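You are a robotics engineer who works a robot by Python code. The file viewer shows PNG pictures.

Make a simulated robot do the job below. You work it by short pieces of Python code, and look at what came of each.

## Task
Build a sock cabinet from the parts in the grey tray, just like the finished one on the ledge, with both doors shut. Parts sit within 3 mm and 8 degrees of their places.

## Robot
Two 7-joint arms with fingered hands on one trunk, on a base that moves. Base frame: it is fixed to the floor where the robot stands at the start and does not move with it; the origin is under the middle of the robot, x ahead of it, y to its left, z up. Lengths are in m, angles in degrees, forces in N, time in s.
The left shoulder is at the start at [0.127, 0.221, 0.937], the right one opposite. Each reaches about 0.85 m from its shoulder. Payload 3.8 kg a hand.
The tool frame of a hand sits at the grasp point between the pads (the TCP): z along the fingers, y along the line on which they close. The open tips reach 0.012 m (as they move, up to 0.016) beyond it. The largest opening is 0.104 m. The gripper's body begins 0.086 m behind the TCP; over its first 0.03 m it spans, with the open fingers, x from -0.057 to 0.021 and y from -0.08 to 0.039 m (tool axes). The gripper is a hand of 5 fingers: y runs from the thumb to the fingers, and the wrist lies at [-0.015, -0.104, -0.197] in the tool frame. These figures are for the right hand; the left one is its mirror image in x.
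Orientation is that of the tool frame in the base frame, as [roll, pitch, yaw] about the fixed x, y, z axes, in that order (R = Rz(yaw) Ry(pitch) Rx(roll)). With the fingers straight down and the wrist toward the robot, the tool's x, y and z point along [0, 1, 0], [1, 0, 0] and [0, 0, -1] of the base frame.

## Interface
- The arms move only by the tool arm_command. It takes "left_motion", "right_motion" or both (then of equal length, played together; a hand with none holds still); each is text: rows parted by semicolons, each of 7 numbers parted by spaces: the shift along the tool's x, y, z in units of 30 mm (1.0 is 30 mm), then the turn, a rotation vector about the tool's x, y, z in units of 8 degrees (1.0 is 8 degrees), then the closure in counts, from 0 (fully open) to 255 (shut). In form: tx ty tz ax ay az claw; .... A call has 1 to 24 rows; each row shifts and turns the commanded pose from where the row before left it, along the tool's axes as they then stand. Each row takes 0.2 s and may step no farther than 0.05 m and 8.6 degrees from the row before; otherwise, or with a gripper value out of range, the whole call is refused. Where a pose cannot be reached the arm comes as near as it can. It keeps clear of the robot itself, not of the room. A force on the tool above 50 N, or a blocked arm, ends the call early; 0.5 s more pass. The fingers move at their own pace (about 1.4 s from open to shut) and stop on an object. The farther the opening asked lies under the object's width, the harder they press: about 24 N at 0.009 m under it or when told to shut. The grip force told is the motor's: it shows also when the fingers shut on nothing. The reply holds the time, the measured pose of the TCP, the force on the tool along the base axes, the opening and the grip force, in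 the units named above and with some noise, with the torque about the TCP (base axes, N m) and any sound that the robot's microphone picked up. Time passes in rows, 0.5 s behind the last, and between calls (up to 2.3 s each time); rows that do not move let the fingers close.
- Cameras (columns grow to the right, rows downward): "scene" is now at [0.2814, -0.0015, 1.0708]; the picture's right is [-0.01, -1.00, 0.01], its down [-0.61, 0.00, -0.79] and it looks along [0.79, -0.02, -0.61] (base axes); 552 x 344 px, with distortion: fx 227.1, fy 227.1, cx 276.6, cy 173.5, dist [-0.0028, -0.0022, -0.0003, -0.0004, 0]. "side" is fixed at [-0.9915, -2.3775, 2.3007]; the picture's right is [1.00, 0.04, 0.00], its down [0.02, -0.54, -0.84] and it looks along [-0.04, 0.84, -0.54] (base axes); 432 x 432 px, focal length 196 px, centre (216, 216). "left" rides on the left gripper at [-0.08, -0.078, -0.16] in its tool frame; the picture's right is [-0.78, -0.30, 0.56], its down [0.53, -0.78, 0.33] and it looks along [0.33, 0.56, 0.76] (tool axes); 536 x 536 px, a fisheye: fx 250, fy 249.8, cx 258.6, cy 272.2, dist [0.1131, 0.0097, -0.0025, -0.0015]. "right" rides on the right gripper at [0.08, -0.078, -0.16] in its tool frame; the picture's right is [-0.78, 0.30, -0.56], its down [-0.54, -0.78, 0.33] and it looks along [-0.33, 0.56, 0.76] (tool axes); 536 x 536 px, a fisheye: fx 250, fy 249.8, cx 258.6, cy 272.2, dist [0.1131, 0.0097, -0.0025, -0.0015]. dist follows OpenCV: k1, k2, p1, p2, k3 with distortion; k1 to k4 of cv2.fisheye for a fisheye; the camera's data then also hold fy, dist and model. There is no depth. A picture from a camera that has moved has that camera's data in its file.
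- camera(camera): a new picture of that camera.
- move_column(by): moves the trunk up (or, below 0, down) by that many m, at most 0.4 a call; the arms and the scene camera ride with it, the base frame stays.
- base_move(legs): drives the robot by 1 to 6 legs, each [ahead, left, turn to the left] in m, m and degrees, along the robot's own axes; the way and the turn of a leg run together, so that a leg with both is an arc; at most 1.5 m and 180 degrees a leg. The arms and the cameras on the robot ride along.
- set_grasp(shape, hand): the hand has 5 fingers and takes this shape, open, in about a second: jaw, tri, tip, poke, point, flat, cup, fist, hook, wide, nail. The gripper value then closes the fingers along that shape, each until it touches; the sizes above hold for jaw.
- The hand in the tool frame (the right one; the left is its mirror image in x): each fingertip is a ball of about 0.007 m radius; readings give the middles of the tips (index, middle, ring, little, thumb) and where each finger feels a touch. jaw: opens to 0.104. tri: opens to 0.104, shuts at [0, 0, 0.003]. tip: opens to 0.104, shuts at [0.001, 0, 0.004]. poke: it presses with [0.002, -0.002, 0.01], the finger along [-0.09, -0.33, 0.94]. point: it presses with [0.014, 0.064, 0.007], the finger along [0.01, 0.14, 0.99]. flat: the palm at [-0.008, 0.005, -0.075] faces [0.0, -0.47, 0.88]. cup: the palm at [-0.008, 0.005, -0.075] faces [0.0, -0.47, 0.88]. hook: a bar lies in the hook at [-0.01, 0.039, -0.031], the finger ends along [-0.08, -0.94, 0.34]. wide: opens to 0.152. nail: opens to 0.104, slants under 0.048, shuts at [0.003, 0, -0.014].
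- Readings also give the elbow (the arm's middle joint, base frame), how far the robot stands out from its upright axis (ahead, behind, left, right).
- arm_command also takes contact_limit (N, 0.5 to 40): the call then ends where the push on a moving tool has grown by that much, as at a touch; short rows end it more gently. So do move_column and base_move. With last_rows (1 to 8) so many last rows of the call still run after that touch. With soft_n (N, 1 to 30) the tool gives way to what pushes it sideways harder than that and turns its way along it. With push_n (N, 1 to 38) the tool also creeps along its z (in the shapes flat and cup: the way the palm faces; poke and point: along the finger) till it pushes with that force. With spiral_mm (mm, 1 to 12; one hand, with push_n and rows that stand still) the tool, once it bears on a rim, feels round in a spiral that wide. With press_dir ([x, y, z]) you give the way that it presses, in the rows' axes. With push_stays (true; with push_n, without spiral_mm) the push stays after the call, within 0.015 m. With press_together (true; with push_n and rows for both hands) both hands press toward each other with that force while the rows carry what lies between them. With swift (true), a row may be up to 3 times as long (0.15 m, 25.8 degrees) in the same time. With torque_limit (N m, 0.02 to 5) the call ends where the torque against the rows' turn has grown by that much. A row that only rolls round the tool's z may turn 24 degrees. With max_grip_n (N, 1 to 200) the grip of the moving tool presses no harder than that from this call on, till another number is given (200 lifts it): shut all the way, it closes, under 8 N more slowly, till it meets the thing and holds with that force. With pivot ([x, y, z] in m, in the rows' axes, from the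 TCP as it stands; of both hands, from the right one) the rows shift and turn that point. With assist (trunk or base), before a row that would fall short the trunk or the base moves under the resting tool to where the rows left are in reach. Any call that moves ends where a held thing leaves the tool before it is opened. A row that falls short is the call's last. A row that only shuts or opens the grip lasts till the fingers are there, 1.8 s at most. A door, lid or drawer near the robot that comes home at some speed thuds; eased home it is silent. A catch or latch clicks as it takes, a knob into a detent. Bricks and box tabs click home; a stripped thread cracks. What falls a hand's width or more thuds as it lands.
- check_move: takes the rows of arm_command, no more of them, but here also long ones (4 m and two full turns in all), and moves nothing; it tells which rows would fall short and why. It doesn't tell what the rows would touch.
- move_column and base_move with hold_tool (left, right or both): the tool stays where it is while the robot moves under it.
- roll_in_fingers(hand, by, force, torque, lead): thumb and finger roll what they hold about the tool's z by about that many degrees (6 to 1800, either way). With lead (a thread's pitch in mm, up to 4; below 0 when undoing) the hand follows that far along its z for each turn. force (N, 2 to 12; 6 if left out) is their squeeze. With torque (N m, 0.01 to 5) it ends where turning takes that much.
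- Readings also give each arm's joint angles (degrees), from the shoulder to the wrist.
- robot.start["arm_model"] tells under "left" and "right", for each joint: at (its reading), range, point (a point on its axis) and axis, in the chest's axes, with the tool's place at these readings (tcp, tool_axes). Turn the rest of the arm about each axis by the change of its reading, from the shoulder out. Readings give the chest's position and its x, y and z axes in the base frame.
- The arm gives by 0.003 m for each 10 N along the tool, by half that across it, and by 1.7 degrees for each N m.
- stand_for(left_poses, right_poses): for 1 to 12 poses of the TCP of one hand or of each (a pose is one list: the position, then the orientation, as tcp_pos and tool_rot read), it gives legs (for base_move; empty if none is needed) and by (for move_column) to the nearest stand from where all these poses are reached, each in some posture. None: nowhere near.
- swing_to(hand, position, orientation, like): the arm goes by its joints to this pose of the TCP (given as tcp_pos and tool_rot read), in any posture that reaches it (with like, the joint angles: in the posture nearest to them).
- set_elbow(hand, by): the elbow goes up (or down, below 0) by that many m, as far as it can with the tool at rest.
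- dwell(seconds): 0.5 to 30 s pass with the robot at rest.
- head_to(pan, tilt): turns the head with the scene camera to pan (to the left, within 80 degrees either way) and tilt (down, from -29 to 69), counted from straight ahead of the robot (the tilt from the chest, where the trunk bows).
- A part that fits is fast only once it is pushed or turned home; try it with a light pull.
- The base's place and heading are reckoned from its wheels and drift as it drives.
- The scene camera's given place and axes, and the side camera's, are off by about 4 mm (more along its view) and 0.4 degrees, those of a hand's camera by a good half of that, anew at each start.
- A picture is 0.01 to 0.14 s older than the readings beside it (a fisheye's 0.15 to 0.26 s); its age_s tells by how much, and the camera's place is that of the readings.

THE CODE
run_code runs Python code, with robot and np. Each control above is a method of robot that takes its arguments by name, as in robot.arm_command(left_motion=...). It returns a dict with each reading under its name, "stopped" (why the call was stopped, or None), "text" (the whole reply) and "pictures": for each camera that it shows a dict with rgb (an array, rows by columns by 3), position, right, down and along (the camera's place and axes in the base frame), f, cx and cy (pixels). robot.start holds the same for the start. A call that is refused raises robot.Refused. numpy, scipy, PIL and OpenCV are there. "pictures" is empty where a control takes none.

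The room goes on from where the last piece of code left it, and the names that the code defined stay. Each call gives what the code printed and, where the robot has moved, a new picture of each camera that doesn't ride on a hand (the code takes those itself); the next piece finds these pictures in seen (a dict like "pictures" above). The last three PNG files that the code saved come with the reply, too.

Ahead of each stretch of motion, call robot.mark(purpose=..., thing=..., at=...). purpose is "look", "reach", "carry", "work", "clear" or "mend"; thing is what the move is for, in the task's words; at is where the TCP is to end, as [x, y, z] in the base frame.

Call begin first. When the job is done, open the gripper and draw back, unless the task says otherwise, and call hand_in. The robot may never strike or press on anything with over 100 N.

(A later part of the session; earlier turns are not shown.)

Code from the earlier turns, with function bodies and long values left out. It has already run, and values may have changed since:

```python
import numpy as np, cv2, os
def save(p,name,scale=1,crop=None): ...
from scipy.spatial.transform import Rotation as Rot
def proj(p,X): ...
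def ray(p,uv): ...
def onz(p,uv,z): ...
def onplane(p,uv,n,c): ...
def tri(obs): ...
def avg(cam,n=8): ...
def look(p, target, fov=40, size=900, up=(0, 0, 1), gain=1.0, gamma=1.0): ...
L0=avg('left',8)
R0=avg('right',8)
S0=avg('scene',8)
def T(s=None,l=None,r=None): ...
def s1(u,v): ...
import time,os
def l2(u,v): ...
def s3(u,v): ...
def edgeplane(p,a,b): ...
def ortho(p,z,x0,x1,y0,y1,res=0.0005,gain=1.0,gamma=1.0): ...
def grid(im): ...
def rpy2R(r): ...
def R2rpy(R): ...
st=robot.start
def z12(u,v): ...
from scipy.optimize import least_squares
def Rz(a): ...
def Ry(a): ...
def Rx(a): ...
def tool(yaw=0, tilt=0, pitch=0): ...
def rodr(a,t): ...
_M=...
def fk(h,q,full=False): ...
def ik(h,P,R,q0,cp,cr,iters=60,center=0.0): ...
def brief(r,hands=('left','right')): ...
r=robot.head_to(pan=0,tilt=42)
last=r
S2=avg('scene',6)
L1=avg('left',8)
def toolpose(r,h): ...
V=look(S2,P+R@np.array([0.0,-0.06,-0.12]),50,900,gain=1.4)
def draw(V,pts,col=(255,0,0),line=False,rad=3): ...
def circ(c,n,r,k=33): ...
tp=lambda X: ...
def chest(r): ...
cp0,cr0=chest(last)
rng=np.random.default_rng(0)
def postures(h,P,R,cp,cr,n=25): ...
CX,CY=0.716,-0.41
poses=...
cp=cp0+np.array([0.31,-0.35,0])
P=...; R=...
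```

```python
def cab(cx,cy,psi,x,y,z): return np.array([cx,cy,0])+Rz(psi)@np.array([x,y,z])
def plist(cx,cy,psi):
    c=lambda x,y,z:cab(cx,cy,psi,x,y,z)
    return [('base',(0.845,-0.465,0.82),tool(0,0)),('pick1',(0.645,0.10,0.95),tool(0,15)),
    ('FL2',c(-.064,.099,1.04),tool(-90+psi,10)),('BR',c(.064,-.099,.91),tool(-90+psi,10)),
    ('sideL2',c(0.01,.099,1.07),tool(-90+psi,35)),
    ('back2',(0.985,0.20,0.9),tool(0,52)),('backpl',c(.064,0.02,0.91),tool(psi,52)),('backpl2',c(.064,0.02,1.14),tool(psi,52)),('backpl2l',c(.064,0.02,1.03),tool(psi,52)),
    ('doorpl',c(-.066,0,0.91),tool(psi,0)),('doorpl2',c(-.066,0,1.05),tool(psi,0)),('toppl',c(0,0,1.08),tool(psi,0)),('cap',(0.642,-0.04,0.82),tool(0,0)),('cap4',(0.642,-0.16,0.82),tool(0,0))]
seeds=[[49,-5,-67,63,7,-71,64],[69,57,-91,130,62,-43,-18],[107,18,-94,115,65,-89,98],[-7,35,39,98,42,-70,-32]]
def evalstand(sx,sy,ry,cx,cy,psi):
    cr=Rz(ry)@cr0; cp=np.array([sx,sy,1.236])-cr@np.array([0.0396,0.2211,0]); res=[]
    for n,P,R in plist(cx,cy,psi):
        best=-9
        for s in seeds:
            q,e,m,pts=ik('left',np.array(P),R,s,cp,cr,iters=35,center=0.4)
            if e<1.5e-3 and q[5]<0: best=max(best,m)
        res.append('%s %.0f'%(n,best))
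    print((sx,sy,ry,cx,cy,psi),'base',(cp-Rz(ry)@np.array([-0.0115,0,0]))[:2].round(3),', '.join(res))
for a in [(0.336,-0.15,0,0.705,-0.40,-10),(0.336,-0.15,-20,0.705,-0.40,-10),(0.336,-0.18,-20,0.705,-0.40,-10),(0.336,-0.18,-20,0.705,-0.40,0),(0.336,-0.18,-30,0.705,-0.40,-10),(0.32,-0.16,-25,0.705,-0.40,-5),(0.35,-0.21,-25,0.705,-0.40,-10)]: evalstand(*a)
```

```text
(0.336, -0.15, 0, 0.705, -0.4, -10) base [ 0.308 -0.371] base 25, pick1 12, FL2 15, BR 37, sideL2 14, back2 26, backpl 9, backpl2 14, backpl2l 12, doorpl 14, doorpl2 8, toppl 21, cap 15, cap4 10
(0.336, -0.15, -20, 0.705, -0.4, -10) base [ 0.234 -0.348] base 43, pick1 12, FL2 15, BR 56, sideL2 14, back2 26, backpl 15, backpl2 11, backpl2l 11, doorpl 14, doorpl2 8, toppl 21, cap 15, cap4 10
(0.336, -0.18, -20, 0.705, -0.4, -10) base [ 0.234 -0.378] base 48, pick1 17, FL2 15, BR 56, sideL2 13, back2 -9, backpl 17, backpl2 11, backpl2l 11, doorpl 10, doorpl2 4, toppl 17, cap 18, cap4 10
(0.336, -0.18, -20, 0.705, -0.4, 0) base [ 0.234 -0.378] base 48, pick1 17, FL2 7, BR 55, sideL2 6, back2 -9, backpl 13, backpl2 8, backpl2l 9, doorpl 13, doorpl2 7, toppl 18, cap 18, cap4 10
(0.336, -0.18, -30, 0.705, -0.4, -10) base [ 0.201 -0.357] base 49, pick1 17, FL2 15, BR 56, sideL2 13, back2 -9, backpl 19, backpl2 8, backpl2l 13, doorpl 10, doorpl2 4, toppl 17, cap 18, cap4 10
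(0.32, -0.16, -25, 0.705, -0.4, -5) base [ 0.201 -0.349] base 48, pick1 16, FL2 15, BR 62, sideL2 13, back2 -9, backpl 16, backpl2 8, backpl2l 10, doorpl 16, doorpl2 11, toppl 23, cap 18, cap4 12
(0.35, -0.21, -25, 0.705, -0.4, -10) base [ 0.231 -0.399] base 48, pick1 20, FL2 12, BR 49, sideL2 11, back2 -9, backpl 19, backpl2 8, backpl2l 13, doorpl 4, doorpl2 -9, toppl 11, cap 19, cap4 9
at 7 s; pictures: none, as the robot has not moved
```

```python
from scipy.spatial.transform import Slerp
CAMT={'left':(np.array([-0.08,-0.078,-0.16]),None),'right':(np.array([0.08,-0.078,-0.16]),None)}
for h,p in (('left',L0),('right',R0)):
    P,R=toolpose(st,h); CAMT[h]=(R.T@(p['position']-P),R.T@np.stack([p['right'],p['down'],p['along']],1)); print(CAMT[h][0].round(4),CAMT[h][1].round(3).T)
def camat(h,P,R,base):
    p=dict(base); p['position']=P+R@CAMT[h][0]; M=R@CAMT[h][1]; p['right'],p['down'],p['along']=M.T; return p
def boxedges(c,R,half):
    s=np.array([[i,j,k] for i in(-1,1) for j in(-1,1) for k in(-1,1)])*np.array(half); V=s@R.T+np.array(c)
    return [(V[a],V[b]) for a in range(8) for b in range(a+1,8) if bin(a^b).count('1')==1]
def Rfrom(z,xhint):
    z=np.array(z,float); z/=np.linalg.norm(z); y=np.cross(z,xhint); y/=np.linalg.norm(y); return np.stack([np.cross(y,z),y,z],1)
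ims=[]
cands=[(np.array([0.515,-0.50,0.83]),Rfrom([0.15,0.98,0.0],[0,0,1])),(np.array([0.515,-0.47,0.86]),Rfrom([0.1,0.98,0.0],[0.0,0,1]))]
for P,R in cands:
    p=camat('right',P,R,R0); p['rgb']=R0['rgb'].astype(np.uint8).copy(); print(p['position'])
    for z in (0.814,0.932,1.05):
        for a,b in boxedges([0.705,-0.40,z],Rz(-7),[.075,.11,.011]): draw(p,np.linspace(a,b,8),line=True)
    ims.append(p['rgb'])
save(np.hstack(ims),'a.png')
# travel poses in the present robot frame
FIN=(np.array([0.25,-0.355,0]),-15)
def torobot(P,R): return Rz(-FIN[1])@(P-FIN[0]),Rz(-FIN[1])@R
PR,RR=torobot(*cands[0]); print('right',PR,R2rpy(RR))
for m,q,pts in postures('right',PR,RR,cp0,cr0,20)[:6]: print(round(m),q.round(),pts[3].round(2))
PL,RL=np.array([0.47,0.05,0.99]),tool(0,0)
for s in ([15,5,-30,110,10,-100,40],[25,15,-40,110,10,-95,40]):
    q,e,m,pts=ik('left',PL,RL,s,cp0,cr0); print('left',q.round(),e,m,pts[3].round(3))
qL=q; q0=np.array(last['left_joint angles'])
for t in np.linspace(0,1,9):
    P,R,pts,_=fk('left',q0+(qL-q0)*t,True); print((cr0@P+cp0).round(2),(cr0@pts[3]+cp0).round(2),(cr0@pts[5]+cp0).round(2))
```

```text
[-0.0805 -0.0758 -0.1608] [[-0.777 -0.298  0.555]
 [ 0.534 -0.778  0.331]
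 [ 0.333  0.554  0.763]]
[ 0.082  -0.0782 -0.1597] [[-0.778  0.294 -0.555]
 [-0.533 -0.778  0.334]
 [-0.333  0.556  0.762]]
[ 0.41357412 -0.6460793   0.91195785]
[ 0.42103103 -0.62098411  0.94195785]
solution.py:74: UserWarning: Gimbal lock detected. Setting third angle to zero since it is not possible to uniquely determine all angles.
right [ 0.29349911 -0.0714722   0.83      ] [-83.70222379 -90.           0.        ]
49 [ 28.  58. -92.  95.  41.  47.  87.] [ 0.1  -0.45  1.07]
49 [ 28.  58. -91.  95.  41.  47.  87.] [ 0.1  -0.45  1.07]
49 [ 27.  58. -90.  95.  40.  47.  88.] [ 0.1  -0.45  1.07]
49 [  7.  55. -64.  95.  20.  42. 100.] [ 0.05 -0.45  1.05]
35 [  41.   57. -109.   95. -129.  -52.  -99.] [ 0.13 -0.45  1.09]
35 [-24.  12.  -1.  95. 115. -60. -27.] [-0.08 -0.28  0.97]
left [  30.    9.  -33.  117.    2. -103.   35.] 3.4994617648374084e-06 11.566439229109506 [0.18  0.25  0.988]
left [  34.   14.  -37.  117.    7. -103.   41.] 5.871375713717412e-07 12.023830818518093 [0.193 0.274 1.001]
[0.4  0.15 1.36] [0.06 0.38 1.48] [0.3  0.16 1.56]
[0.43 0.28 1.35] [0.05 0.44 1.43] [0.31 0.28 1.54]
[0.44 0.39 1.28] [0.04 0.49 1.36] [0.33 0.38 1.48]
[0.44 0.44 1.19] [0.05 0.51 1.27] [0.34 0.43 1.39]
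[0.44 0.44 1.09] [0.07 0.51 1.19] [0.37 0.43 1.3 ]
[0.46 0.39 1.01] [0.1  0.48 1.11] [0.39 0.38 1.22]
[0.47 0.29 0.96] [0.13 0.43 1.05] [0.4  0.29 1.17]
[0.48 0.17 0.95] [0.16 0.36 1.02] [0.4  0.18 1.16]
[0.47 0.05 0.99] [0.19 0.27 1.  ] [0.37 0.06 1.19]
at 7 s; pictures: a.png
```

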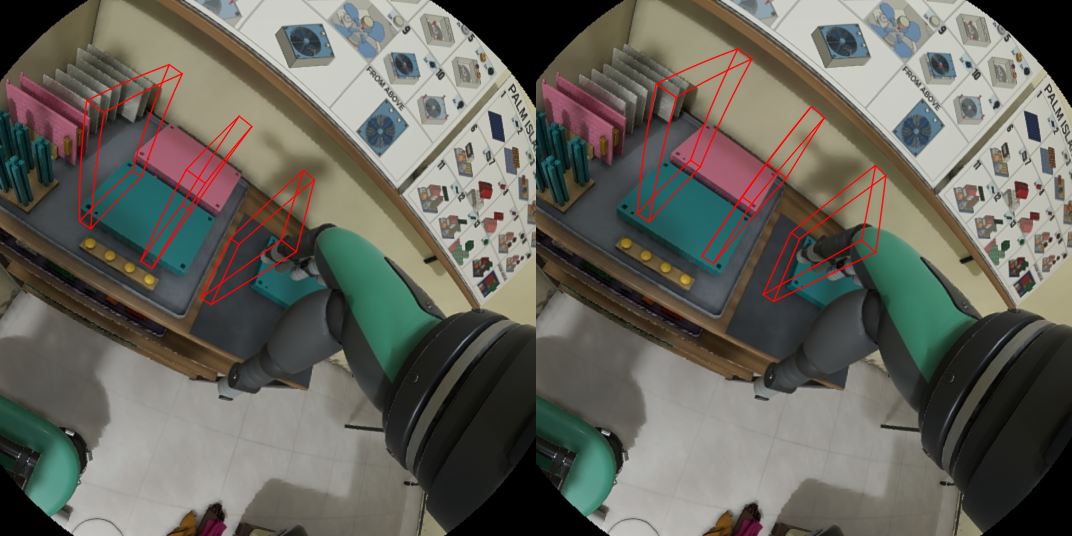

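```python
def interp_path(wps,blend=0.04,n=40):
    # wps: list of (P,R); corners rounded; returns dense list
    def lerp(a,b,t): return a[0]+(b[0]-a[0])*t, a[1]@Rot.from_rotvec(Rot.from_matrix(a[1].T@b[1]).as_rotvec()*t).as_matrix()
    def dist(a,b): return max(np.linalg.norm(a[0]-b[0]),Rot.from_matrix(a[1].T@b[1]).magnitude()*0.1,1e-9)
    bl=blend if hasattr(blend,'__len__') else [blend]*(len(wps)-2)
    out=[]; cur=wps[0]
    for i in range(1,len(wps)):
        if i<len(wps)-1 and bl[i-1]>0:
            b=bl[i-1]; A=lerp(wps[i],wps[i-1],min(b/dist(wps[i],wps[i-1]),0.5 if i>1 else 0.9)); B=lerp(wps[i],wps[i+1],min(b/dist(wps[i],wps[i+1]),0.5 if i<len(wps)-2 else 0.9))
            out+=[lerp(cur,A,t) for t in np.linspace(0,1,n,endpoint=False)]
            out+=[lerp(lerp(A,wps[i],t),lerp(wps[i],B,t),t) for t in np.linspace(0,1,n//2,endpoint=False)]
            cur=B
        else:
            out+=[lerp(cur,wps[i],t) for t in np.linspace(0,1,n,endpoint=False)]; cur=wps[i]
    out.append(wps[-1]); return out,lerp
def plan(wps,v=0.044,w=8.0,blend=0.04,N=None,ease=2.0,vfun=None):
    D,lerp=interp_path([(np.array(p,float),r) for p,r in wps],blend)
    c=[0]
    for a,b in zip(D[:-1],D[1:]):
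        vv=v if vfun is None else min(v,vfun(a[0]))
        c.append(c[-1]+max(np.linalg.norm(a[0]-b[0])/vv,np.degrees(Rot.from_matrix(a[1].T@b[1]).magnitude())/w,1e-9))
    c=np.array(c); tot=c[-1]
    def prof(N):
        k=np.arange(N)+0.5; return np.minimum(1,np.minimum(k+0.25,N-k+0.25)/ease) if ease else np.ones(N)
    if N is None:
        N=1
        while prof(N).sum()<tot: N+=1
    s=np.cumsum(prof(N)); s=s/s[-1]*tot; out=[]
    for x in s:
        i=min(np.searchsorted(c,x),len(c)-1); i=max(i,1); out.append(lerp(D[i-1],D[i],np.clip((x-c[i-1])/(c[i]-c[i-1]),0,1)))
    return out
def torows(P,R,poses,claw):
    cl=claw if hasattr(claw,'__len__') else [claw]*len(poses); rows=[]
    for (p,r),c in zip(poses,cl):
        t=R.T@(p-P)/0.03; a=np.degrees(Rot.from_matrix(R.T@r).as_rotvec())/8
        rows.append('%.4f %.4f %.4f %.4f %.4f %.4f %d'%(*t,*a,round(c))); P,R=p,r
    return rows
CLAW={'left':0,'right':0}
def cur(h): return toolpose(last,h)
def simarm(h,poses,r=None):
    r=r or last; cp,cr=chest(r); q=np.array(r[h+'_joint angles'],float); out=[]
    for P,R in poses:
        q,e,m,pts=ik(h,P,R,q,cp,cr,iters=30); out.append((q.copy(),e,m,pts))
    return out
def chk(h,poses,claw=None,start=None):
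    P,R=start or cur(h)
    if len(poses)>24: poses=[poses[int(i)] for i in np.linspace(0,len(poses)-1,24).round()]
    r=robot.check_move(**{h+'_motion':';'.join(torows(P,R,poses,CLAW[h] if claw is None else claw))}); print('check:',r['text'][:700])
FIN=(np.array([0.234,-0.348,0]),-20)
OBS=(np.array([0.512,-0.50,0.82]),Rfrom([0.15,0.98,0.0],[0,0,1]))
PR,RR=torobot(*OBS); print(PR)
pp=plan([cur('right'),(PR,RR)]); print(len(pp))
for q,e,m,pts in simarm('right',pp)[::3]: print(q.round(),round(e,4),pts[3].round(2))
chk('right',pp)
# wall outline and the elbow's way during the curved drive
print(onz(L1,[(541/1.5,517/1.5),(575/1.5,596/1.5),(450/1.5,690/1.5)],0).round(3))
for t in np.linspace(0,1,6):
    c=np.array([0.042,-0.075,0])*t; print((c+Rz(-24*t)@np.array(last['left_elbow'])).round(3),(c+Rz(-24*t)@np.array([-0.21,0,0])).round(3),(c+Rz(-24*t)@np.array([0.1,-0.18,0])).round(3))
```

```text
[ 0.31322161 -0.04775168  0.82      ]
13
[  85.   61.  -72.  105. -114.   73. -135.] 0.0 [ 0.19 -0.46  1.22]
[  71.   73.  -73.  117. -106.   48. -128.] 0.0 [ 0.13 -0.49  1.2 ]
[  55.   77.  -79.  119.  -86.   16. -144.] 0.0 [ 0.1  -0.5   1.18]
[ -16.   20.   -1.  107.  -87.   55. -172.] 0.038 [-0.03 -0.32  0.97]
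[ -14.   -8.   15.   87.  -90.   80. -172.] 0.1067 [-0.03 -0.19  0.95]
check: right hand would fall short: row 10, 11, 12, 13 (row 10: joint 7 at its end (1 is at the shoulder); short by 0.034 m and 7.0 degrees; another posture of the arm reaches the last pose; with assist the robot looks for a place from which the rows are in reach)
right fingertips at the last pose, as now bent (base frame): [[0.371, -0.031, 0.826], [0.371, -0.03, 0.809], [0.372, -0.034, 0.792], [0.374, -0.053, 0.777], [0.256, -0.055, 0.82]]
[[0.59  0.291 0.   ]
 [0.271 0.308 0.   ]
 [0.1   0.922 0.   ]]
[0.064 0.376 1.482] [-0.21  0.    0.  ] [ 0.1  -0.18  0.  ]
[0.103 0.355 1.482] [-0.201  0.003  0.   ] [ 0.093 -0.203  0.   ]
[0.142 0.33  1.482] [-0.19   0.005  0.   ] [ 0.085 -0.224  0.   ]
[0.18  0.304 1.482] [-0.178  0.007  0.   ] [ 0.077 -0.244  0.   ]
[0.217 0.274 1.482] [-0.165  0.009  0.   ] [ 0.069 -0.263  0.   ]
[0.253 0.243 1.482] [-0.15  0.01  0.  ] [ 0.06 -0.28  0.  ]
at 7 s; pictures: scene, side
```

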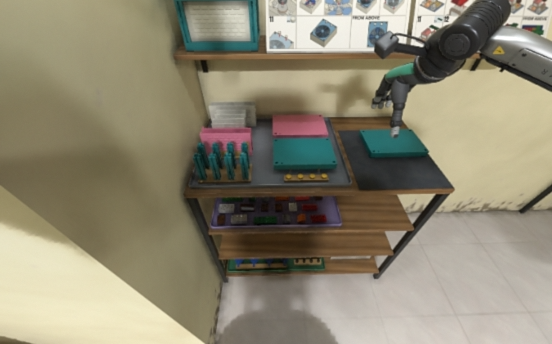

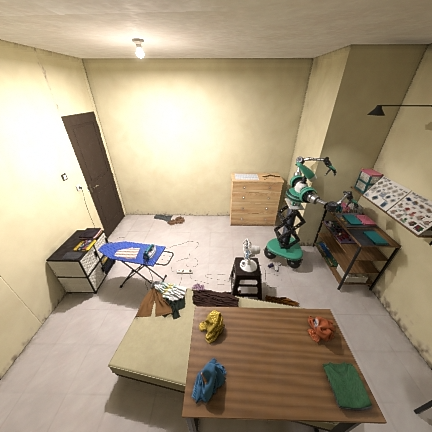

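```python
qR,e,m,pts=ik('right',PR,RR,[41,57,-109,95,-129,-52,-99],cp0,cr0); print(qR.round(1),e,m)
q0=np.array(last['right_joint angles'])
for t in np.linspace(0,1,9):
    P,R,pts,_=fk('right',q0+(qR-q0)*t,True); Pw=cr0@P+cp0; Rw=cr0@R
    print(Pw.round(2),(Pw+Rw@np.array([-0.03,0.07,0])).round(2),(cr0@pts[3]+cp0).round(2),(cr0@pts[5]+cp0).round(2))
```

```text
[  44.9   50.1 -109.6   88.2 -132.6  -51.2  -92.4] 5.019641295105085e-07 31.376967904312522
[ 0.56 -0.24  1.1 ] [ 0.63 -0.27  1.1 ] [ 0.2  -0.46  1.23] [ 0.45 -0.26  1.29]
[ 0.58 -0.21  1.04] [ 0.65 -0.24  1.04] [ 0.2  -0.45  1.21] [ 0.46 -0.26  1.23]
[ 0.58 -0.17  0.98] [ 0.65 -0.2   0.98] [ 0.2  -0.45  1.19] [ 0.46 -0.25  1.16]
[ 0.57 -0.14  0.93] [ 0.64 -0.16  0.93] [ 0.2  -0.45  1.17] [ 0.45 -0.25  1.09]
[ 0.54 -0.1   0.89] [ 0.61 -0.12  0.88] [ 0.2  -0.44  1.15] [ 0.43 -0.25  1.02]
[ 0.5  -0.08  0.85] [ 0.57 -0.09  0.84] [ 0.19 -0.44  1.13] [ 0.4  -0.25  0.96]
[ 0.45 -0.06  0.83] [ 0.52 -0.06  0.81] [ 0.18 -0.44  1.11] [ 0.36 -0.25  0.9 ]
[ 0.38 -0.05  0.82] [ 0.45 -0.04  0.79] [ 0.17 -0.43  1.09] [ 0.31 -0.26  0.85]
[ 0.31 -0.05  0.82] [ 0.38 -0.03  0.79] [ 0.16 -0.43  1.07] [ 0.25 -0.26  0.81]
at 7 s; pictures: none, as the robot has not moved
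```

```python
import warnings; warnings.filterwarnings('ignore')
robot.mark(purpose='reach',thing='stand in front of the mat and tray',at=OBS[0].tolist())
r=robot.swing_to(hand='right',position=PR.tolist(),orientation=R2rpy(RR).tolist(),like=qR.tolist()); last=r; brief(r)
def arcleg(dw,yaw0,turn):
    th=np.radians(turn); k=np.sinc(th/2/np.pi); d=Rz(-yaw0-turn/2)@np.array([dw[0],dw[1],0])/k; return [round(float(d[0]),4),round(float(d[1]),4),turn]
legs=[arcleg((0.042,-0.075),0.2,-24),arcleg((0.19,0.0),-23.8,0),arcleg((0.004,-0.27),-23.8,3.8)]
print(legs,r['stands out'])
if r['stopped'] is None:
    r=robot.base_move(legs=legs); last=r; brief(r); print(r['robot x, y, heading'],r['chest position'])
```

```text
t=10.5 stopped=None
L pos [0.4049, 0.1462, 1.3633] rot [180.0, 0.1, 90.0] F [1.2, 0.3, -0.3] T [0.01, -0.01, 0.0] w 0.104 gf 0.0 q [-0.8, 143.7, 45.1, 104.2, 125.4, -73.0, 46.8] elbow [0.0657, 0.3778, 1.4825]
R pos [0.312, -0.0481, 0.8202] rot [-107.2, -89.9, 28.3] F [0.0, 0.2, -0.4] T [0.02, -0.01, 0.02] w 0.1035 gf 0.1 q [42.4, 50.7, -106.3, 88.3, -134.8, -50.1, -91.3] elbow [0.1514, -0.4297, 1.0718]
[[0.0569, -0.0653, -24], [0.1738, 0.0767, 0], [0.1044, -0.2491, 3.8]] [0.481, 0.316, 0.456, 0.502]
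t=15.8 stopped=stopped in leg 1: the robot was blocked (the scanner: something stands in an arm's way); the commanded pose is now the measured one
L pos [0.4641, -0.0347, 1.3628] rot [179.9, -0.1, 72.5] F [-0.8, 0.1, 1.1] T [-0.04, -0.01, 0.05] w 0.104 gf 0.0 q [-0.8, 143.7, 45.1, 104.2, 125.4, -73.0, 46.8] elbow [0.2078, 0.2875, 1.4841]
R pos [0.3168, -0.1926, 0.8198] rot [-131.5, -89.9, 35.0] F [-0.1, 0.8, 0.3] T [-0.04, 0.01, 0.02] w 0.1035 gf 0.1 q [42.4, 50.7, -106.3, 88.2, -134.9, -50.1, -91.3] elbow [0.0471, -0.5062, 1.073]
stops so far: 1
stopped in leg 1: the robot was blocked (the scanner: something stands in an arm's way); the commanded pose is now the measured one
[0.0345, -0.0545, -17.3] [0.0191, -0.0489, 1.2397]
at 16 s; pictures: scene, side
```

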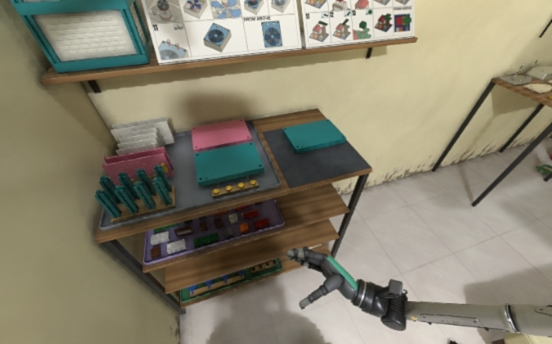

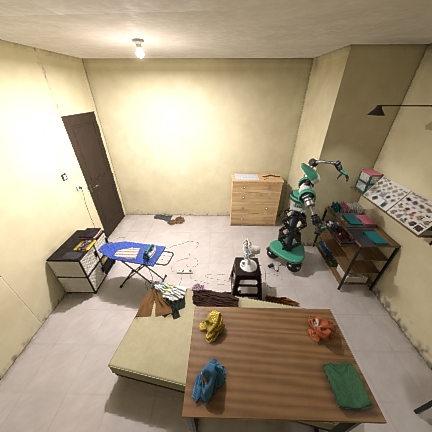

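```python
x,y,hd=last['robot x, y, heading']
legs=[arcleg((0.008-x,-0.102-y),hd,round(-24.8-hd,1)),arcleg((0.217,0.0),-24.8,0),arcleg((0.009,-0.246),-24.8,4.8)]
print(legs)
r=robot.base_move(legs=legs); last=r; brief(r); print(r['robot x, y, heading'],r['chest position'],r['stands out'])
```

```text
[[-0.0077, -0.0539, -7.5], [0.197, 0.091, 0], [0.1021, -0.2241, 4.8]]
t=20.4 stopped=None
L pos [0.6602, -0.3475, 1.3629] rot [-180.0, -0.1, 70.4] F [-0.3, 0.6, -0.5] T [0.04, 0.0, -0.01] w 0.104 gf 0.1 q [-0.8, 143.7, 45.1, 104.2, 125.4, -73.0, 46.8] elbow [0.4174, -0.0134, 1.4828]
R pos [0.5094, -0.4979, 0.8197] rot [-62.0, -89.9, -36.4] F [-0.9, -0.9, 0.3] T [0.03, 0.01, -0.03] w 0.1035 gf 0.1 q [42.4, 50.7, -106.3, 88.2, -134.9, -50.1, -91.3] elbow [0.2271, -0.8012, 1.0713]
the left forearm leant on something, up to 12 N
stops so far: 1
[0.2265, -0.3427, -19.7] [0.2172, -0.3444, 1.2396] [0.482, 0.387, 0.454, 0.503]
at 20 s; pictures: scene, side
```

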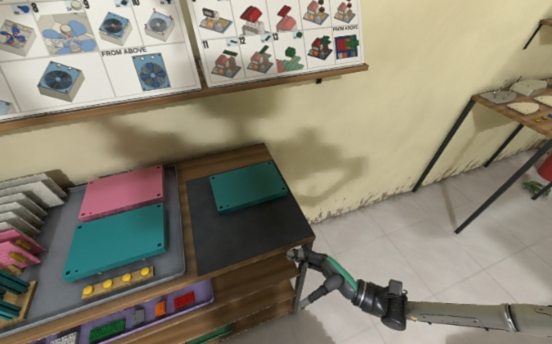

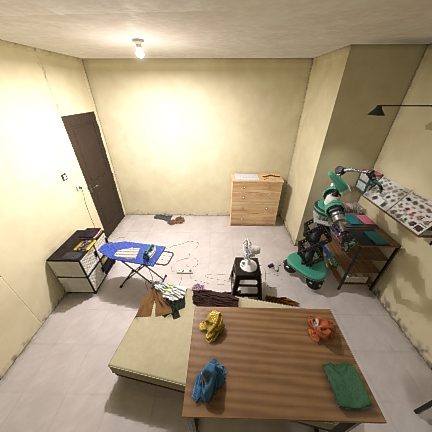

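```python
robot.mark(purpose='look',thing='tray and mat',at=last['left_tcp_pos'])
last=robot.head_to(pan=36,tilt=48); brief(last)
S3=avg('scene',6); L2=avg('left',8); R2=avg('right',8)
L2['tool']=cur('left'); R2['tool']=cur('right')
save(L2,'a.png',1.8); save(R2,'b.png',1.5)
```

```text
t=21.9 stopped=None
L pos [0.6605, -0.3466, 1.3634] rot [179.9, -0.1, 70.4] F [-0.6, 0.3, -0.1] T [0.0, 0.01, 0.02] w 0.104 gf 0.1 q [-0.8, 143.7, 45.1, 104.2, 125.4, -73.0, 46.8] elbow [0.4174, -0.0134, 1.4828]
R pos [0.5085, -0.4959, 0.82] rot [-123.8, -89.9, 25.3] F [0.1, 0.7, -0.3] T [0.0, 0.02, -0.01] w 0.1035 gf 0.1 q [42.4, 50.7, -106.3, 88.2, -134.9, -50.1, -91.3] elbow [0.2279, -0.7988, 1.0711]
stops so far: 1
at 22 s; pictures: scene, side, a.png, b.png
```

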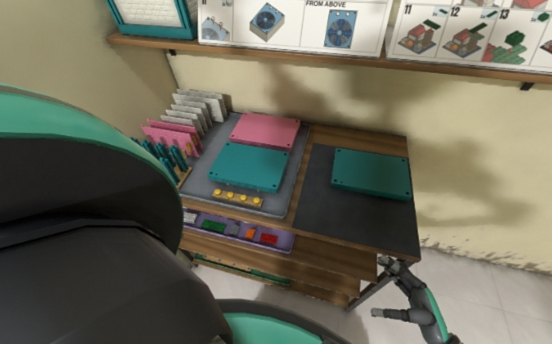

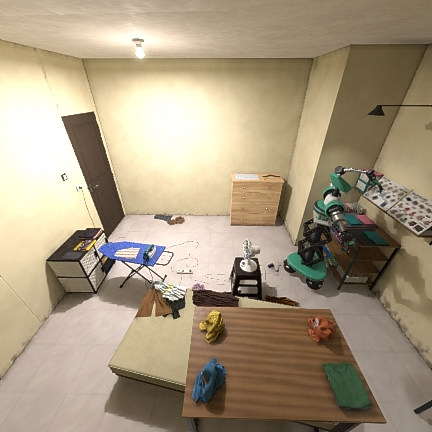

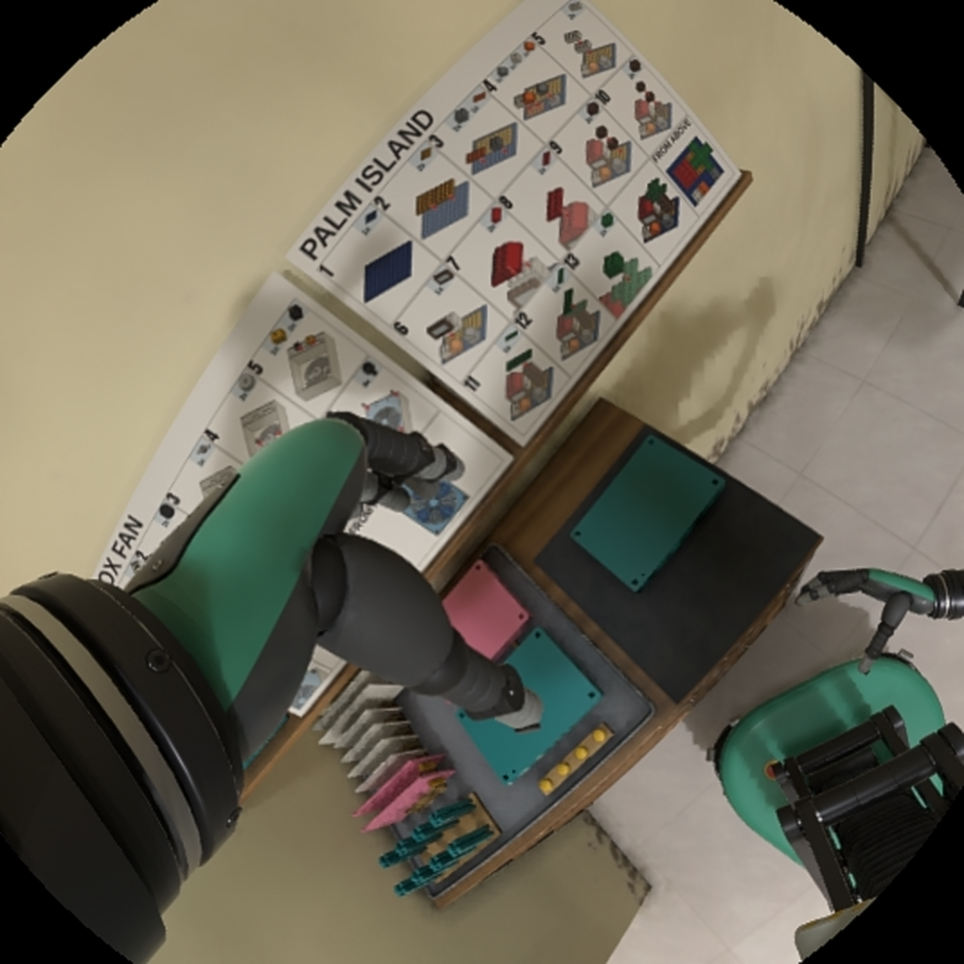

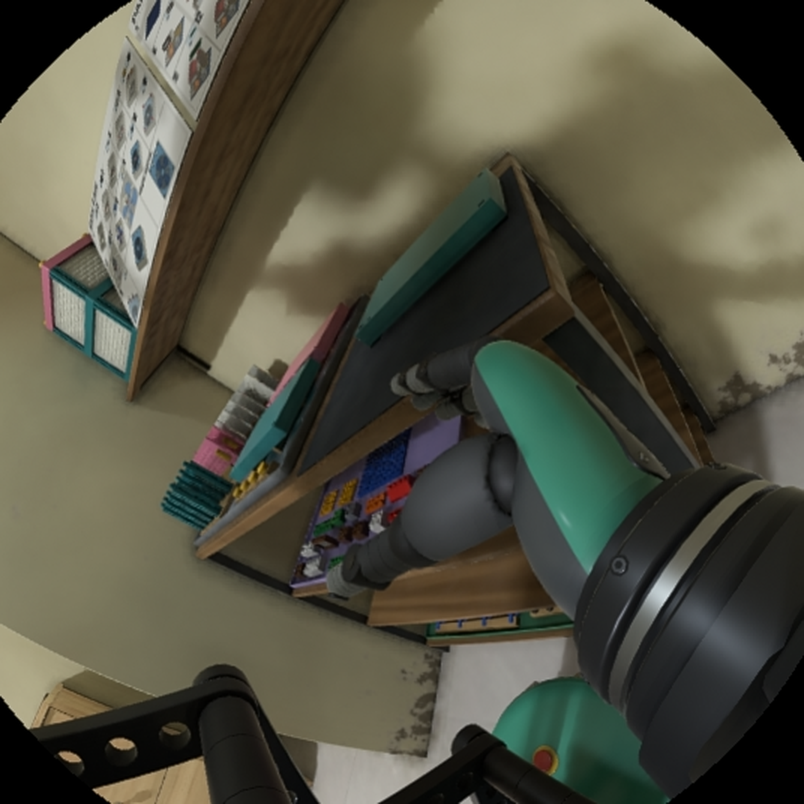

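```python
from scipy.ndimage import map_coordinates, gaussian_filter, gaussian_filter1d
ps=[robot.camera(camera='left')['pictures']['left'] for _ in range(5)]
print(np.array([p['position'] for p in ps]),np.array([p['along'] for p in ps]),[round(float(p['rgb'].mean()),1) for p in ps])
def se3(x): return np.array(x[:3],float),Rot.from_rotvec(x[3:6]).as_matrix()
def corr(p,d=None,wo=None):
    # d: mount error in the camera's frame; wo: (dx,dy,dyaw) of the stand
    q=dict(p); M=Rot.from_matrix(np.stack([p['right'],p['down'],p['along']],1)).as_matrix(); pos=np.array(p['position'],float)
    if d is not None:
        t,Rd=se3(d); pos=pos+M@t; M=M@Rd
    if wo is not None:
        Rw=rodr([0,0,1],wo[2]); pos=Rw@pos+np.array([wo[0],wo[1],0]); M=Rw@M
    q['position']=pos; q['right'],q['down'],q['along']=M.T; return q
def box_samples(half,campos_local,step=0.006,margin=0.004,only=None):
    # points (in units of the half sizes) on the visible edges of a box, with their directions
    out=[]; half=np.array(half)
    for ax in range(3):
        a,b=[i for i in range(3) if i!=ax]
        for sa in(-1,1):
            for sb in(-1,1):
                va=sa*campos_local[a]-half[a]; vb=sb*campos_local[b]-half[b]
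                if va<=0 and vb<=0: continue
                if only and not only(ax,sa,sb,va>0,vb>0): continue
                n=max(int(2*(half[ax]-margin)/step),1)
                for t in np.linspace(-1,1,n+1)*(1-margin/half[ax]):
                    u=np.zeros(3); u[ax]=t; u[a]=sa; u[b]=sb; out.append((u,ax,(va>0)!=(vb>0)))
    return np.array([o[0] for o in out]),np.eye(3)[[o[1] for o in out]],np.array([o[2] for o in out])
def edge_search(p,X,Dir,rng_px=3.0,thr=4.0,tang=1.5,chan=None):
    uv=proj(p,X); t=proj(p,X+Dir*0.001)-uv; t/=np.linalg.norm(t,axis=1,keepdims=True)+1e-12; n=np.stack([-t[:,1],t[:,0]],1)
    s=np.arange(-rng_px-1.5,rng_px+1.51,0.25); img=np.asarray(p['rgb'],np.float32) if chan is None else chan
    if img.ndim==2: img=img[...,None]
    prof=0
    for o in np.linspace(-tang,tang,5):
        G=(uv[:,None,:]+s[None,:,None]*n[:,None,:]+o*t[:,None,:]).astype(np.float32)
        prof=prof+cv2.remap(img,G[...,0],G[...,1],cv2.INTER_CUBIC).reshape(len(uv),len(s),-1)/5
    g=np.linalg.norm(gaussian_filter1d(prof,2.0,axis=1,order=1),axis=2)*4
    inner=np.abs(s)<=rng_px; gi=np.where(inner,g*np.exp(-0.5*(s/(rng_px*1.0))**2),0)
    pk=np.zeros_like(g,bool); pk[:,1:-1]=(g[:,1:-1]>=g[:,:-2])&(g[:,1:-1]>g[:,2:]); gi=gi*pk
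    k=np.clip(gi.argmax(1),1,len(s)-2); i=np.arange(len(uv)); a,b,c=g[i,k-1],g[i,k],g[i,k+1]
    off=s[k]+0.25*0.5*(a-c)/np.minimum(a-2*b+c,-1e-9)
    H,W=img.shape[:2]; ok=(gi.max(1)>0)&(b>thr)&(uv[:,0]>4)&(uv[:,0]<W-5)&(uv[:,1]>4)&(uv[:,1]<H-5)&(prof.sum(2).min(1)>3 if chan is None else True)
    km=np.clip(k-6,0,len(s)-1); kp=np.clip(k+6,0,len(s)-1)
    return uv+off[:,None]*n,n,ok,b,prof[i,km],prof[i,kp]
def isteal(c): return (c[...,1]>1.45*c[...,0]+4)&(c[...,2]>1.4*c[...,0]+3)&(c[...,2]>0.8*c[...,1])
def ispink(c): return (c[...,0]>1.3*c[...,1]+4)&(c[...,2]>1.02*c[...,1])
# first guesses
def blob(p,X,rad=3.0,dark=True):
    uv=proj(p,X)[0]; g=np.asarray(p['rgb'],np.float32).sum(2); return uv
for nm,p in (('S3',S3),('L2',L2),('R2',R2)):
    pass
def l18(u,v): return ((u+.5)/1.8-.5,(v+.5)/1.8-.5)
print(onz(L2,[l18(636,583),l18(717,481),l18(653,439),l18(577,533)],0.825).round(4))
print(onz(L2,[l18(507,774),l18(592,694),l18(537,633)],0.843).round(4))
```

```text
[[ 0.5609 -0.3958  1.5245]
 [ 0.5609 -0.3958  1.5245]
 [ 0.5609 -0.3958  1.5245]
 [ 0.5609 -0.3958  1.5245]
 [ 0.5609 -0.3958  1.5245]] [[ 0.6365  0.129  -0.7604]
 [ 0.6365  0.129  -0.7604]
 [ 0.6365  0.129  -0.7604]
 [ 0.6365  0.129  -0.7604]
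 [ 0.6365  0.129  -0.7604]] [110.3, 97.9, 104.7, 98.0, 99.2]
[[ 0.7641 -0.366   0.825 ]
 [ 0.7705 -0.567   0.825 ]
 [ 0.9012 -0.567   0.825 ]
 [ 0.8971 -0.3624  0.825 ]]
[[ 0.6912 -0.0077  0.843 ]
 [ 0.6918 -0.2015  0.843 ]
 [ 0.823  -0.1997  0.843 ]]
at 22 s; pictures: none, as the robot has not moved
```

```python
VIEWS=[dict(p=S0,cam='scene',old=1),dict(p=S2,cam='scene',old=1),dict(p=S3,cam='scene',old=0),dict(p=L0,cam='left',old=1),dict(p=L1,cam='left',old=1),dict(p=L2,cam='left',old=0),dict(p=R0,cam='right',old=1),dict(p=R2,cam='right',old=0)]
PAR=dict(half=np.array([0.075,0.110,0.011]),base=np.array([0.833,-0.466,0.814,0.02]),mid=np.array([0.757,-0.103,0.832,0.015]),top=np.array([0.924,-0.099,0.832,0.015]),
  left=np.zeros(6),right=np.zeros(6),scene=np.zeros(6),wo=np.array([0.002,-0.005,0.]))
PRIOR=dict(left=np.array([.0025]*3+[.004]*3),right=np.array([.0025]*3+[.004]*3),scene=np.array([.004,.004,.008]+[.007]*3),wo=np.array([.02,.02,.03]))
def vcam(v,par):
    q=corr(v['p'],par[v['cam']],par['wo'] if v['old'] else None)
    k='v%d'%v['id'] if 'id' in v else None
    return corr(q,par[k]) if k in par else q
def objpts(par,name,U): o=par[name]; return (U*par['half'])@rodr([0,0,1],o[3]).T+o[:3]
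def gather(par,rng_px,views,names=('base','mid','top')):
    obs=[]
    for v in views:
        q=vcam(v,par)
        for name in v.get('objs',names):
            o=par[name]; Ro=rodr([0,0,1],o[3]); U,Dv,sil=box_samples(par['half'],Ro.T@(q['position']-o[:3]))
            X=objpts(par,name,U); m,n,ok,g,c1,c2=edge_search(q,X,Dv@Ro.T,rng_px)
            f=ispink if name=='top' else isteal
            a,b=f(c1),f(c2); ok&=np.where(sil,a!=b,a&b)
            if ok.sum()>3: obs.append((v,name,U[ok],m[ok],n[ok]))
    return obs
def solve(par,obs,keys,prior,sig=0.3,extra=None):
    sizes=[len(par[k]) for k in keys]; x0=np.concatenate([par[k] for k in keys])
    def unpack(x):
        P=dict(par); i=0
        for k,s in zip(keys,sizes): P[k]=x[i:i+s]; i+=s
        return P
    def res(x,raw=False):
        P=unpack(x); out=[]; cache={}
        for v,name,U,m,n in obs:
            if id(v) not in cache: cache[id(v)]=vcam(v,P)
            e=((proj(cache[id(v)],objpts(P,name,U))-m)*n).sum(1)
            out.append(e if raw else np.sign(e)*np.sqrt(np.log1p((e/sig)**2))*0.5)
        if raw: return out
        for k in keys:
            if k in prior: out.append(P[k]/prior[k])
        if extra: out.append(extra(P))
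        return np.concatenate(out)
    s=least_squares(res,x0,x_scale=0.001,diff_step=None,max_nfev=25,method='lm')
    cov=np.linalg.pinv(s.jac.T@s.jac); return unpack(s.x),unpack(np.sqrt(np.diag(cov))),res(s.x,True)
for i,v in enumerate(VIEWS):
    v['id']=i; PAR['v%d'%i]=np.zeros(6); PRIOR['v%d'%i]=np.array([.0005]*3+[.0012]*3)
keys=['half','base','mid','top','left','right','scene','wo']
t0=time.time()
for rg,sg in ((4,1.5),(3,0.8),(2,0.4)):
    obs=gather(PAR,rg,VIEWS); PAR,SD,rs=solve(PAR,obs,keys,PRIOR,sg)
obs=gather(PAR,1.5,VIEWS); PAR,SD,rs=solve(PAR,obs,keys+['v%d'%i for i in range(len(VIEWS))],PRIOR,0.3)
print(time.time()-t0)
np.set_printoptions(suppress=True,linewidth=170,precision=4)
for k in keys: print(k,PAR[k],SD[k])
print([(o[0]['id'],o[1],len(e),round(float(np.median(np.abs(e))),2)) for o,e in zip(obs,rs)])
ims=[]
for i in (2,5,6,7):
    q=vcam(VIEWS[i],PAR); V=look(q,[0.83,-0.27,0.83],65,(760,480),gain=1.5)
    for name in ('base','mid','top'):
        for a,b in boxedges(PAR[name][:3],rodr([0,0,1],PAR[name][3]),PAR['half']): draw(V,np.array([a,b]),line=True)
    ims.append(V['rgb'])
save(np.vstack([np.hstack(ims[:2]),np.hstack(ims[2:])]),'a.png')
```

```text
32.009268283843994
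half [0.0754 0.11   0.0105] [0.0002 0.0003 0.0001]
base [ 0.8334 -0.4643  0.815   0.0287] [0.0019 0.0013 0.0013 0.0027]
mid [ 0.7549 -0.1018  0.8289  0.0146] [0.0019 0.0014 0.0013 0.0025]
top [ 0.927  -0.099   0.829   0.0164] [0.0022 0.0014 0.0013 0.0029]
left [-0.0008  0.      0.0015 -0.0004  0.002  -0.0028] [0.0015 0.0013 0.0014 0.0014 0.0017 0.0016]
right [ 0.0006  0.0013 -0.     -0.0078  0.0015 -0.0013] [0.0012 0.0014 0.0015 0.0018 0.0017 0.0017]
scene [-0.0001  0.003   0.0044  0.0012  0.0045  0.0006] [0.0015 0.0014 0.0015 0.0016 0.0018 0.0016]
wo [ 0.0002  0.0024 -0.0054] [0.001  0.0018 0.0014]
[(0, 'base', 145, 0.09), (0, 'mid', 151, 0.18), (0, 'top', 77, 0.13), (1, 'base', 171, 0.09), (1, 'mid', 159, 0.13), (1, 'top', 111, 0.18), (2, 'base', 154, 0.11), (2, 'mid', 158, 0.12), (2, 'top', 123, 0.14), (3, 'base', 163, 0.08), (3, 'mid', 159, 0.09), (3, 'top', 155, 0.15), (4, 'base', 147, 0.11), (4, 'mid', 160, 0.12), (4, 'top', 116, 0.09), (5, 'base', 131, 0.14), (5, 'mid', 103, 0.2), (5, 'top', 51, 0.06), (6, 'base', 79, 0.1), (6, 'mid', 160, 0.08), (6, 'top', 126, 0.06), (7, 'base', 36, 0.06), (7, 'mid', 78, 0.11), (7, 'top', 19, 0.15)]
at 22 s; pictures: a.png
```

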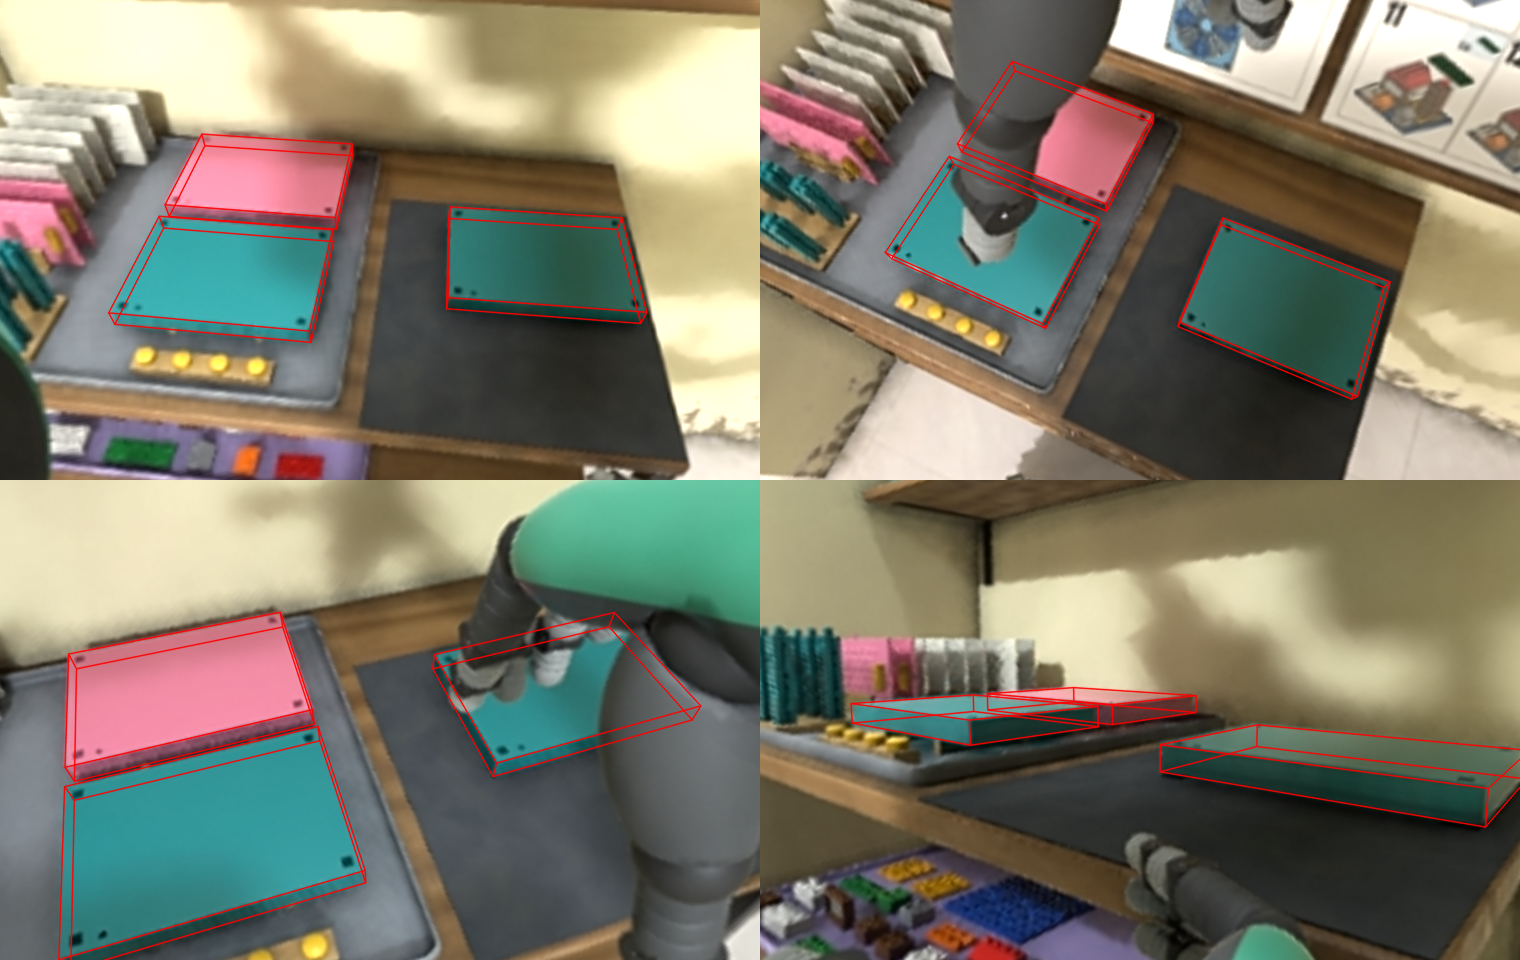

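```python
robot.mark(purpose='reach',thing='bottom board on the mat',at=[0.833,-0.464,0.825])
last=robot.set_grasp(shape='wide',hand='left'); brief(last,['left']); print(last['left_fingertips'])
Pa=np.array([0.80,-0.455,0.93]); Ra=tool(1.6,0)
pp=plan([cur('left'),(np.array([0.69,-0.41,1.05]),tool(-5,0)),(Pa,Ra)],blend=0.1); print(len(pp))
for q,e,m,pts in simarm('left',pp)[::2]: print(q.round(),round(e,4),pts[3].round(2),pts[5].round(2))
chk('left',pp)
```

```text
t=22.8 stopped=None
L pos [0.6606, -0.3467, 1.3634] rot [179.9, -0.1, 70.4] F [0.2, 0.0, 0.5] T [-0.01, 0.01, -0.04] w 0.1512 gf 0.1 q [-0.8, 143.7, 45.1, 104.2, 125.4, -73.0, 46.8] elbow [0.4174, -0.0134, 1.4828]
stops so far: 1
[[-0.006, 0.0829, -0.0136], [0.0113, 0.0826, -0.0118], [0.0279, 0.079, -0.0127], [0.0449, 0.0748, -0.033], [-0.0007, -0.0828, -0.0133]]
13
[ -1. 144.  44. 107. 124. -71.  49.] 0.0 [ 0.42 -0.02  1.48] [ 0.57 -0.3   1.55]
[ -4. 147.  40. 116. 118. -61.  62.] 0.0 [ 0.43 -0.03  1.49] [ 0.57 -0.32  1.47]
[-15. 147.  42. 122. 102. -58.  80.] 0.0001 [ 0.47 -0.05  1.47] [ 0.58 -0.35  1.39]
[-33. 147.  47. 123.  84. -62.  97.] 0.0002 [ 0.53 -0.07  1.43] [ 0.59 -0.37  1.3 ]
[-55. 147.  55. 116.  68. -69. 103.] 0.0012 [ 0.59 -0.09  1.36] [ 0.61 -0.4   1.23]
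[-66. 147.  57. 102.  61. -67. 104.] 0.0568 [ 0.61 -0.1   1.31] [ 0.68 -0.4   1.19]
[-66. 147.  54.  93.  61. -62. 105.] 0.1238 [ 0.61 -0.1   1.31] [ 0.74 -0.37  1.19]
check: left hand would fall short: row 10, 11, 12, 13 (row 10: joint 1, 2 at its end (1 is at the shoulder); short by 0.005 m and 0.0 degrees; another posture of the arm reaches the last pose; with assist the robot looks for a place from which the rows are in reach)
left fingertips at the last pose, as now bent (base frame): [[0.881, -0.459, 0.944], [0.881, -0.442, 0.942], [0.877, -0.425, 0.943], [0.872, -0.408, 0.963], [0.716, -0.458, 0.944]]
at 23 s; pictures: scene, side
```

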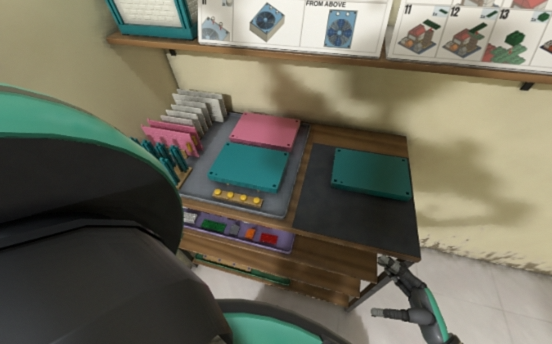

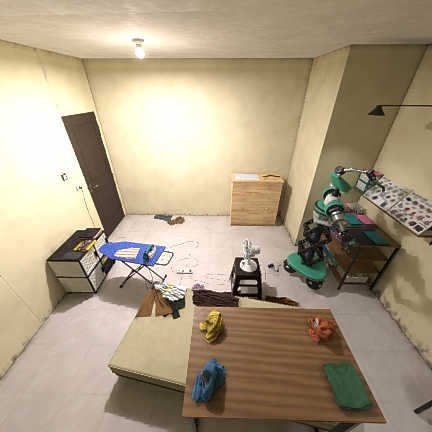

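```python
cp,cr=chest(last); q0=np.array(last['left_joint angles'])
Pv,Rv=np.array([0.70,-0.40,1.00]),tool(-5,0)
for s in ([85,20,-95,110,45,-80,85],[60,15,-80,110,20,-90,70]):
    q,e,m,pts=ik('left',Pv,Rv,s,cp,cr); print(q.round(),e,m,pts[3].round(2))
    for t in np.linspace(0,1,9):
        P,R,pts,_=fk('left',q0+(q-q0)*t,True); Pw=cr@P+cp; Rw=cr@R
        print('  ',Pw.round(2),(Pw+Rw@np.array([0.02,0.094,-0.01])).round(2),(cr@pts[3]+cp).round(2),(cr@pts[5]+cp).round(2))
```

```text
[ 88.  45. -92. 122.  47. -88.  93.] 1.946756950117723e-07 22.37202370791445 [ 0.6  -0.05  1.22]
   [ 0.66 -0.35  1.36] [ 0.75 -0.36  1.37] [ 0.42 -0.01  1.48] [ 0.57 -0.3   1.56]
   [ 0.72 -0.22  1.36] [ 0.81 -0.2   1.37] [0.4  0.05 1.44] [ 0.61 -0.18  1.55]
   [ 0.75 -0.13  1.31] [ 0.84 -0.09  1.31] [0.4  0.1  1.39] [ 0.64 -0.09  1.5 ]
   [ 0.77 -0.09  1.23] [ 0.85 -0.04  1.22] [0.41 0.12 1.32] [ 0.67 -0.05  1.43]
   [ 0.77 -0.11  1.15] [ 0.85 -0.06  1.13] [0.44 0.12 1.26] [ 0.7  -0.06  1.35]
   [ 0.77 -0.18  1.08] [ 0.85 -0.13  1.06] [0.48 0.1  1.22] [ 0.71 -0.13  1.29]
   [ 0.76 -0.26  1.04] [ 0.84 -0.22  1.02] [0.53 0.06 1.2 ] [ 0.7  -0.21  1.25]
   [ 0.73 -0.34  1.01] [ 0.82 -0.31  1.  ] [0.57 0.01 1.2 ] [ 0.66 -0.31  1.22]
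   [ 0.7 -0.4  1. ] [ 0.8  -0.39  1.01] [ 0.6  -0.05  1.22] [ 0.6  -0.38  1.2 ]
[  59.   40.  -62.  122.   32. -101.   77.] 4.299627886977389e-07 13.955463869863763 [ 0.58 -0.06  1.11]
   [ 0.66 -0.35  1.36] [ 0.75 -0.36  1.37] [ 0.42 -0.01  1.48] [ 0.57 -0.3   1.56]
   [ 0.72 -0.23  1.35] [ 0.81 -0.21  1.36] [0.41 0.05 1.44] [ 0.61 -0.19  1.54]
   [ 0.75 -0.14  1.3 ] [ 0.84 -0.1   1.3 ] [0.41 0.09 1.39] [ 0.65 -0.11  1.49]
   [ 0.77 -0.09  1.22] [ 0.85 -0.04  1.22] [0.43 0.12 1.32] [ 0.68 -0.07  1.42]
   [ 0.77 -0.09  1.14] [ 0.86 -0.04  1.13] [0.45 0.12 1.26] [ 0.7  -0.07  1.35]
   [ 0.77 -0.14  1.06] [ 0.86 -0.09  1.05] [0.48 0.1  1.2 ] [ 0.71 -0.12  1.28]
   [ 0.76 -0.21  1.02] [ 0.85 -0.17  1.  ] [0.52 0.06 1.15] [ 0.7  -0.2   1.23]
   [ 0.74 -0.31  1.  ] [ 0.83 -0.28  0.99] [0.55 0.01 1.12] [ 0.66 -0.29  1.21]
   [ 0.7 -0.4  1. ] [ 0.8  -0.39  1.01] [ 0.58 -0.06  1.11] [ 0.6  -0.38  1.2 ]
at 23 s; pictures: none, as the robot has not moved
```

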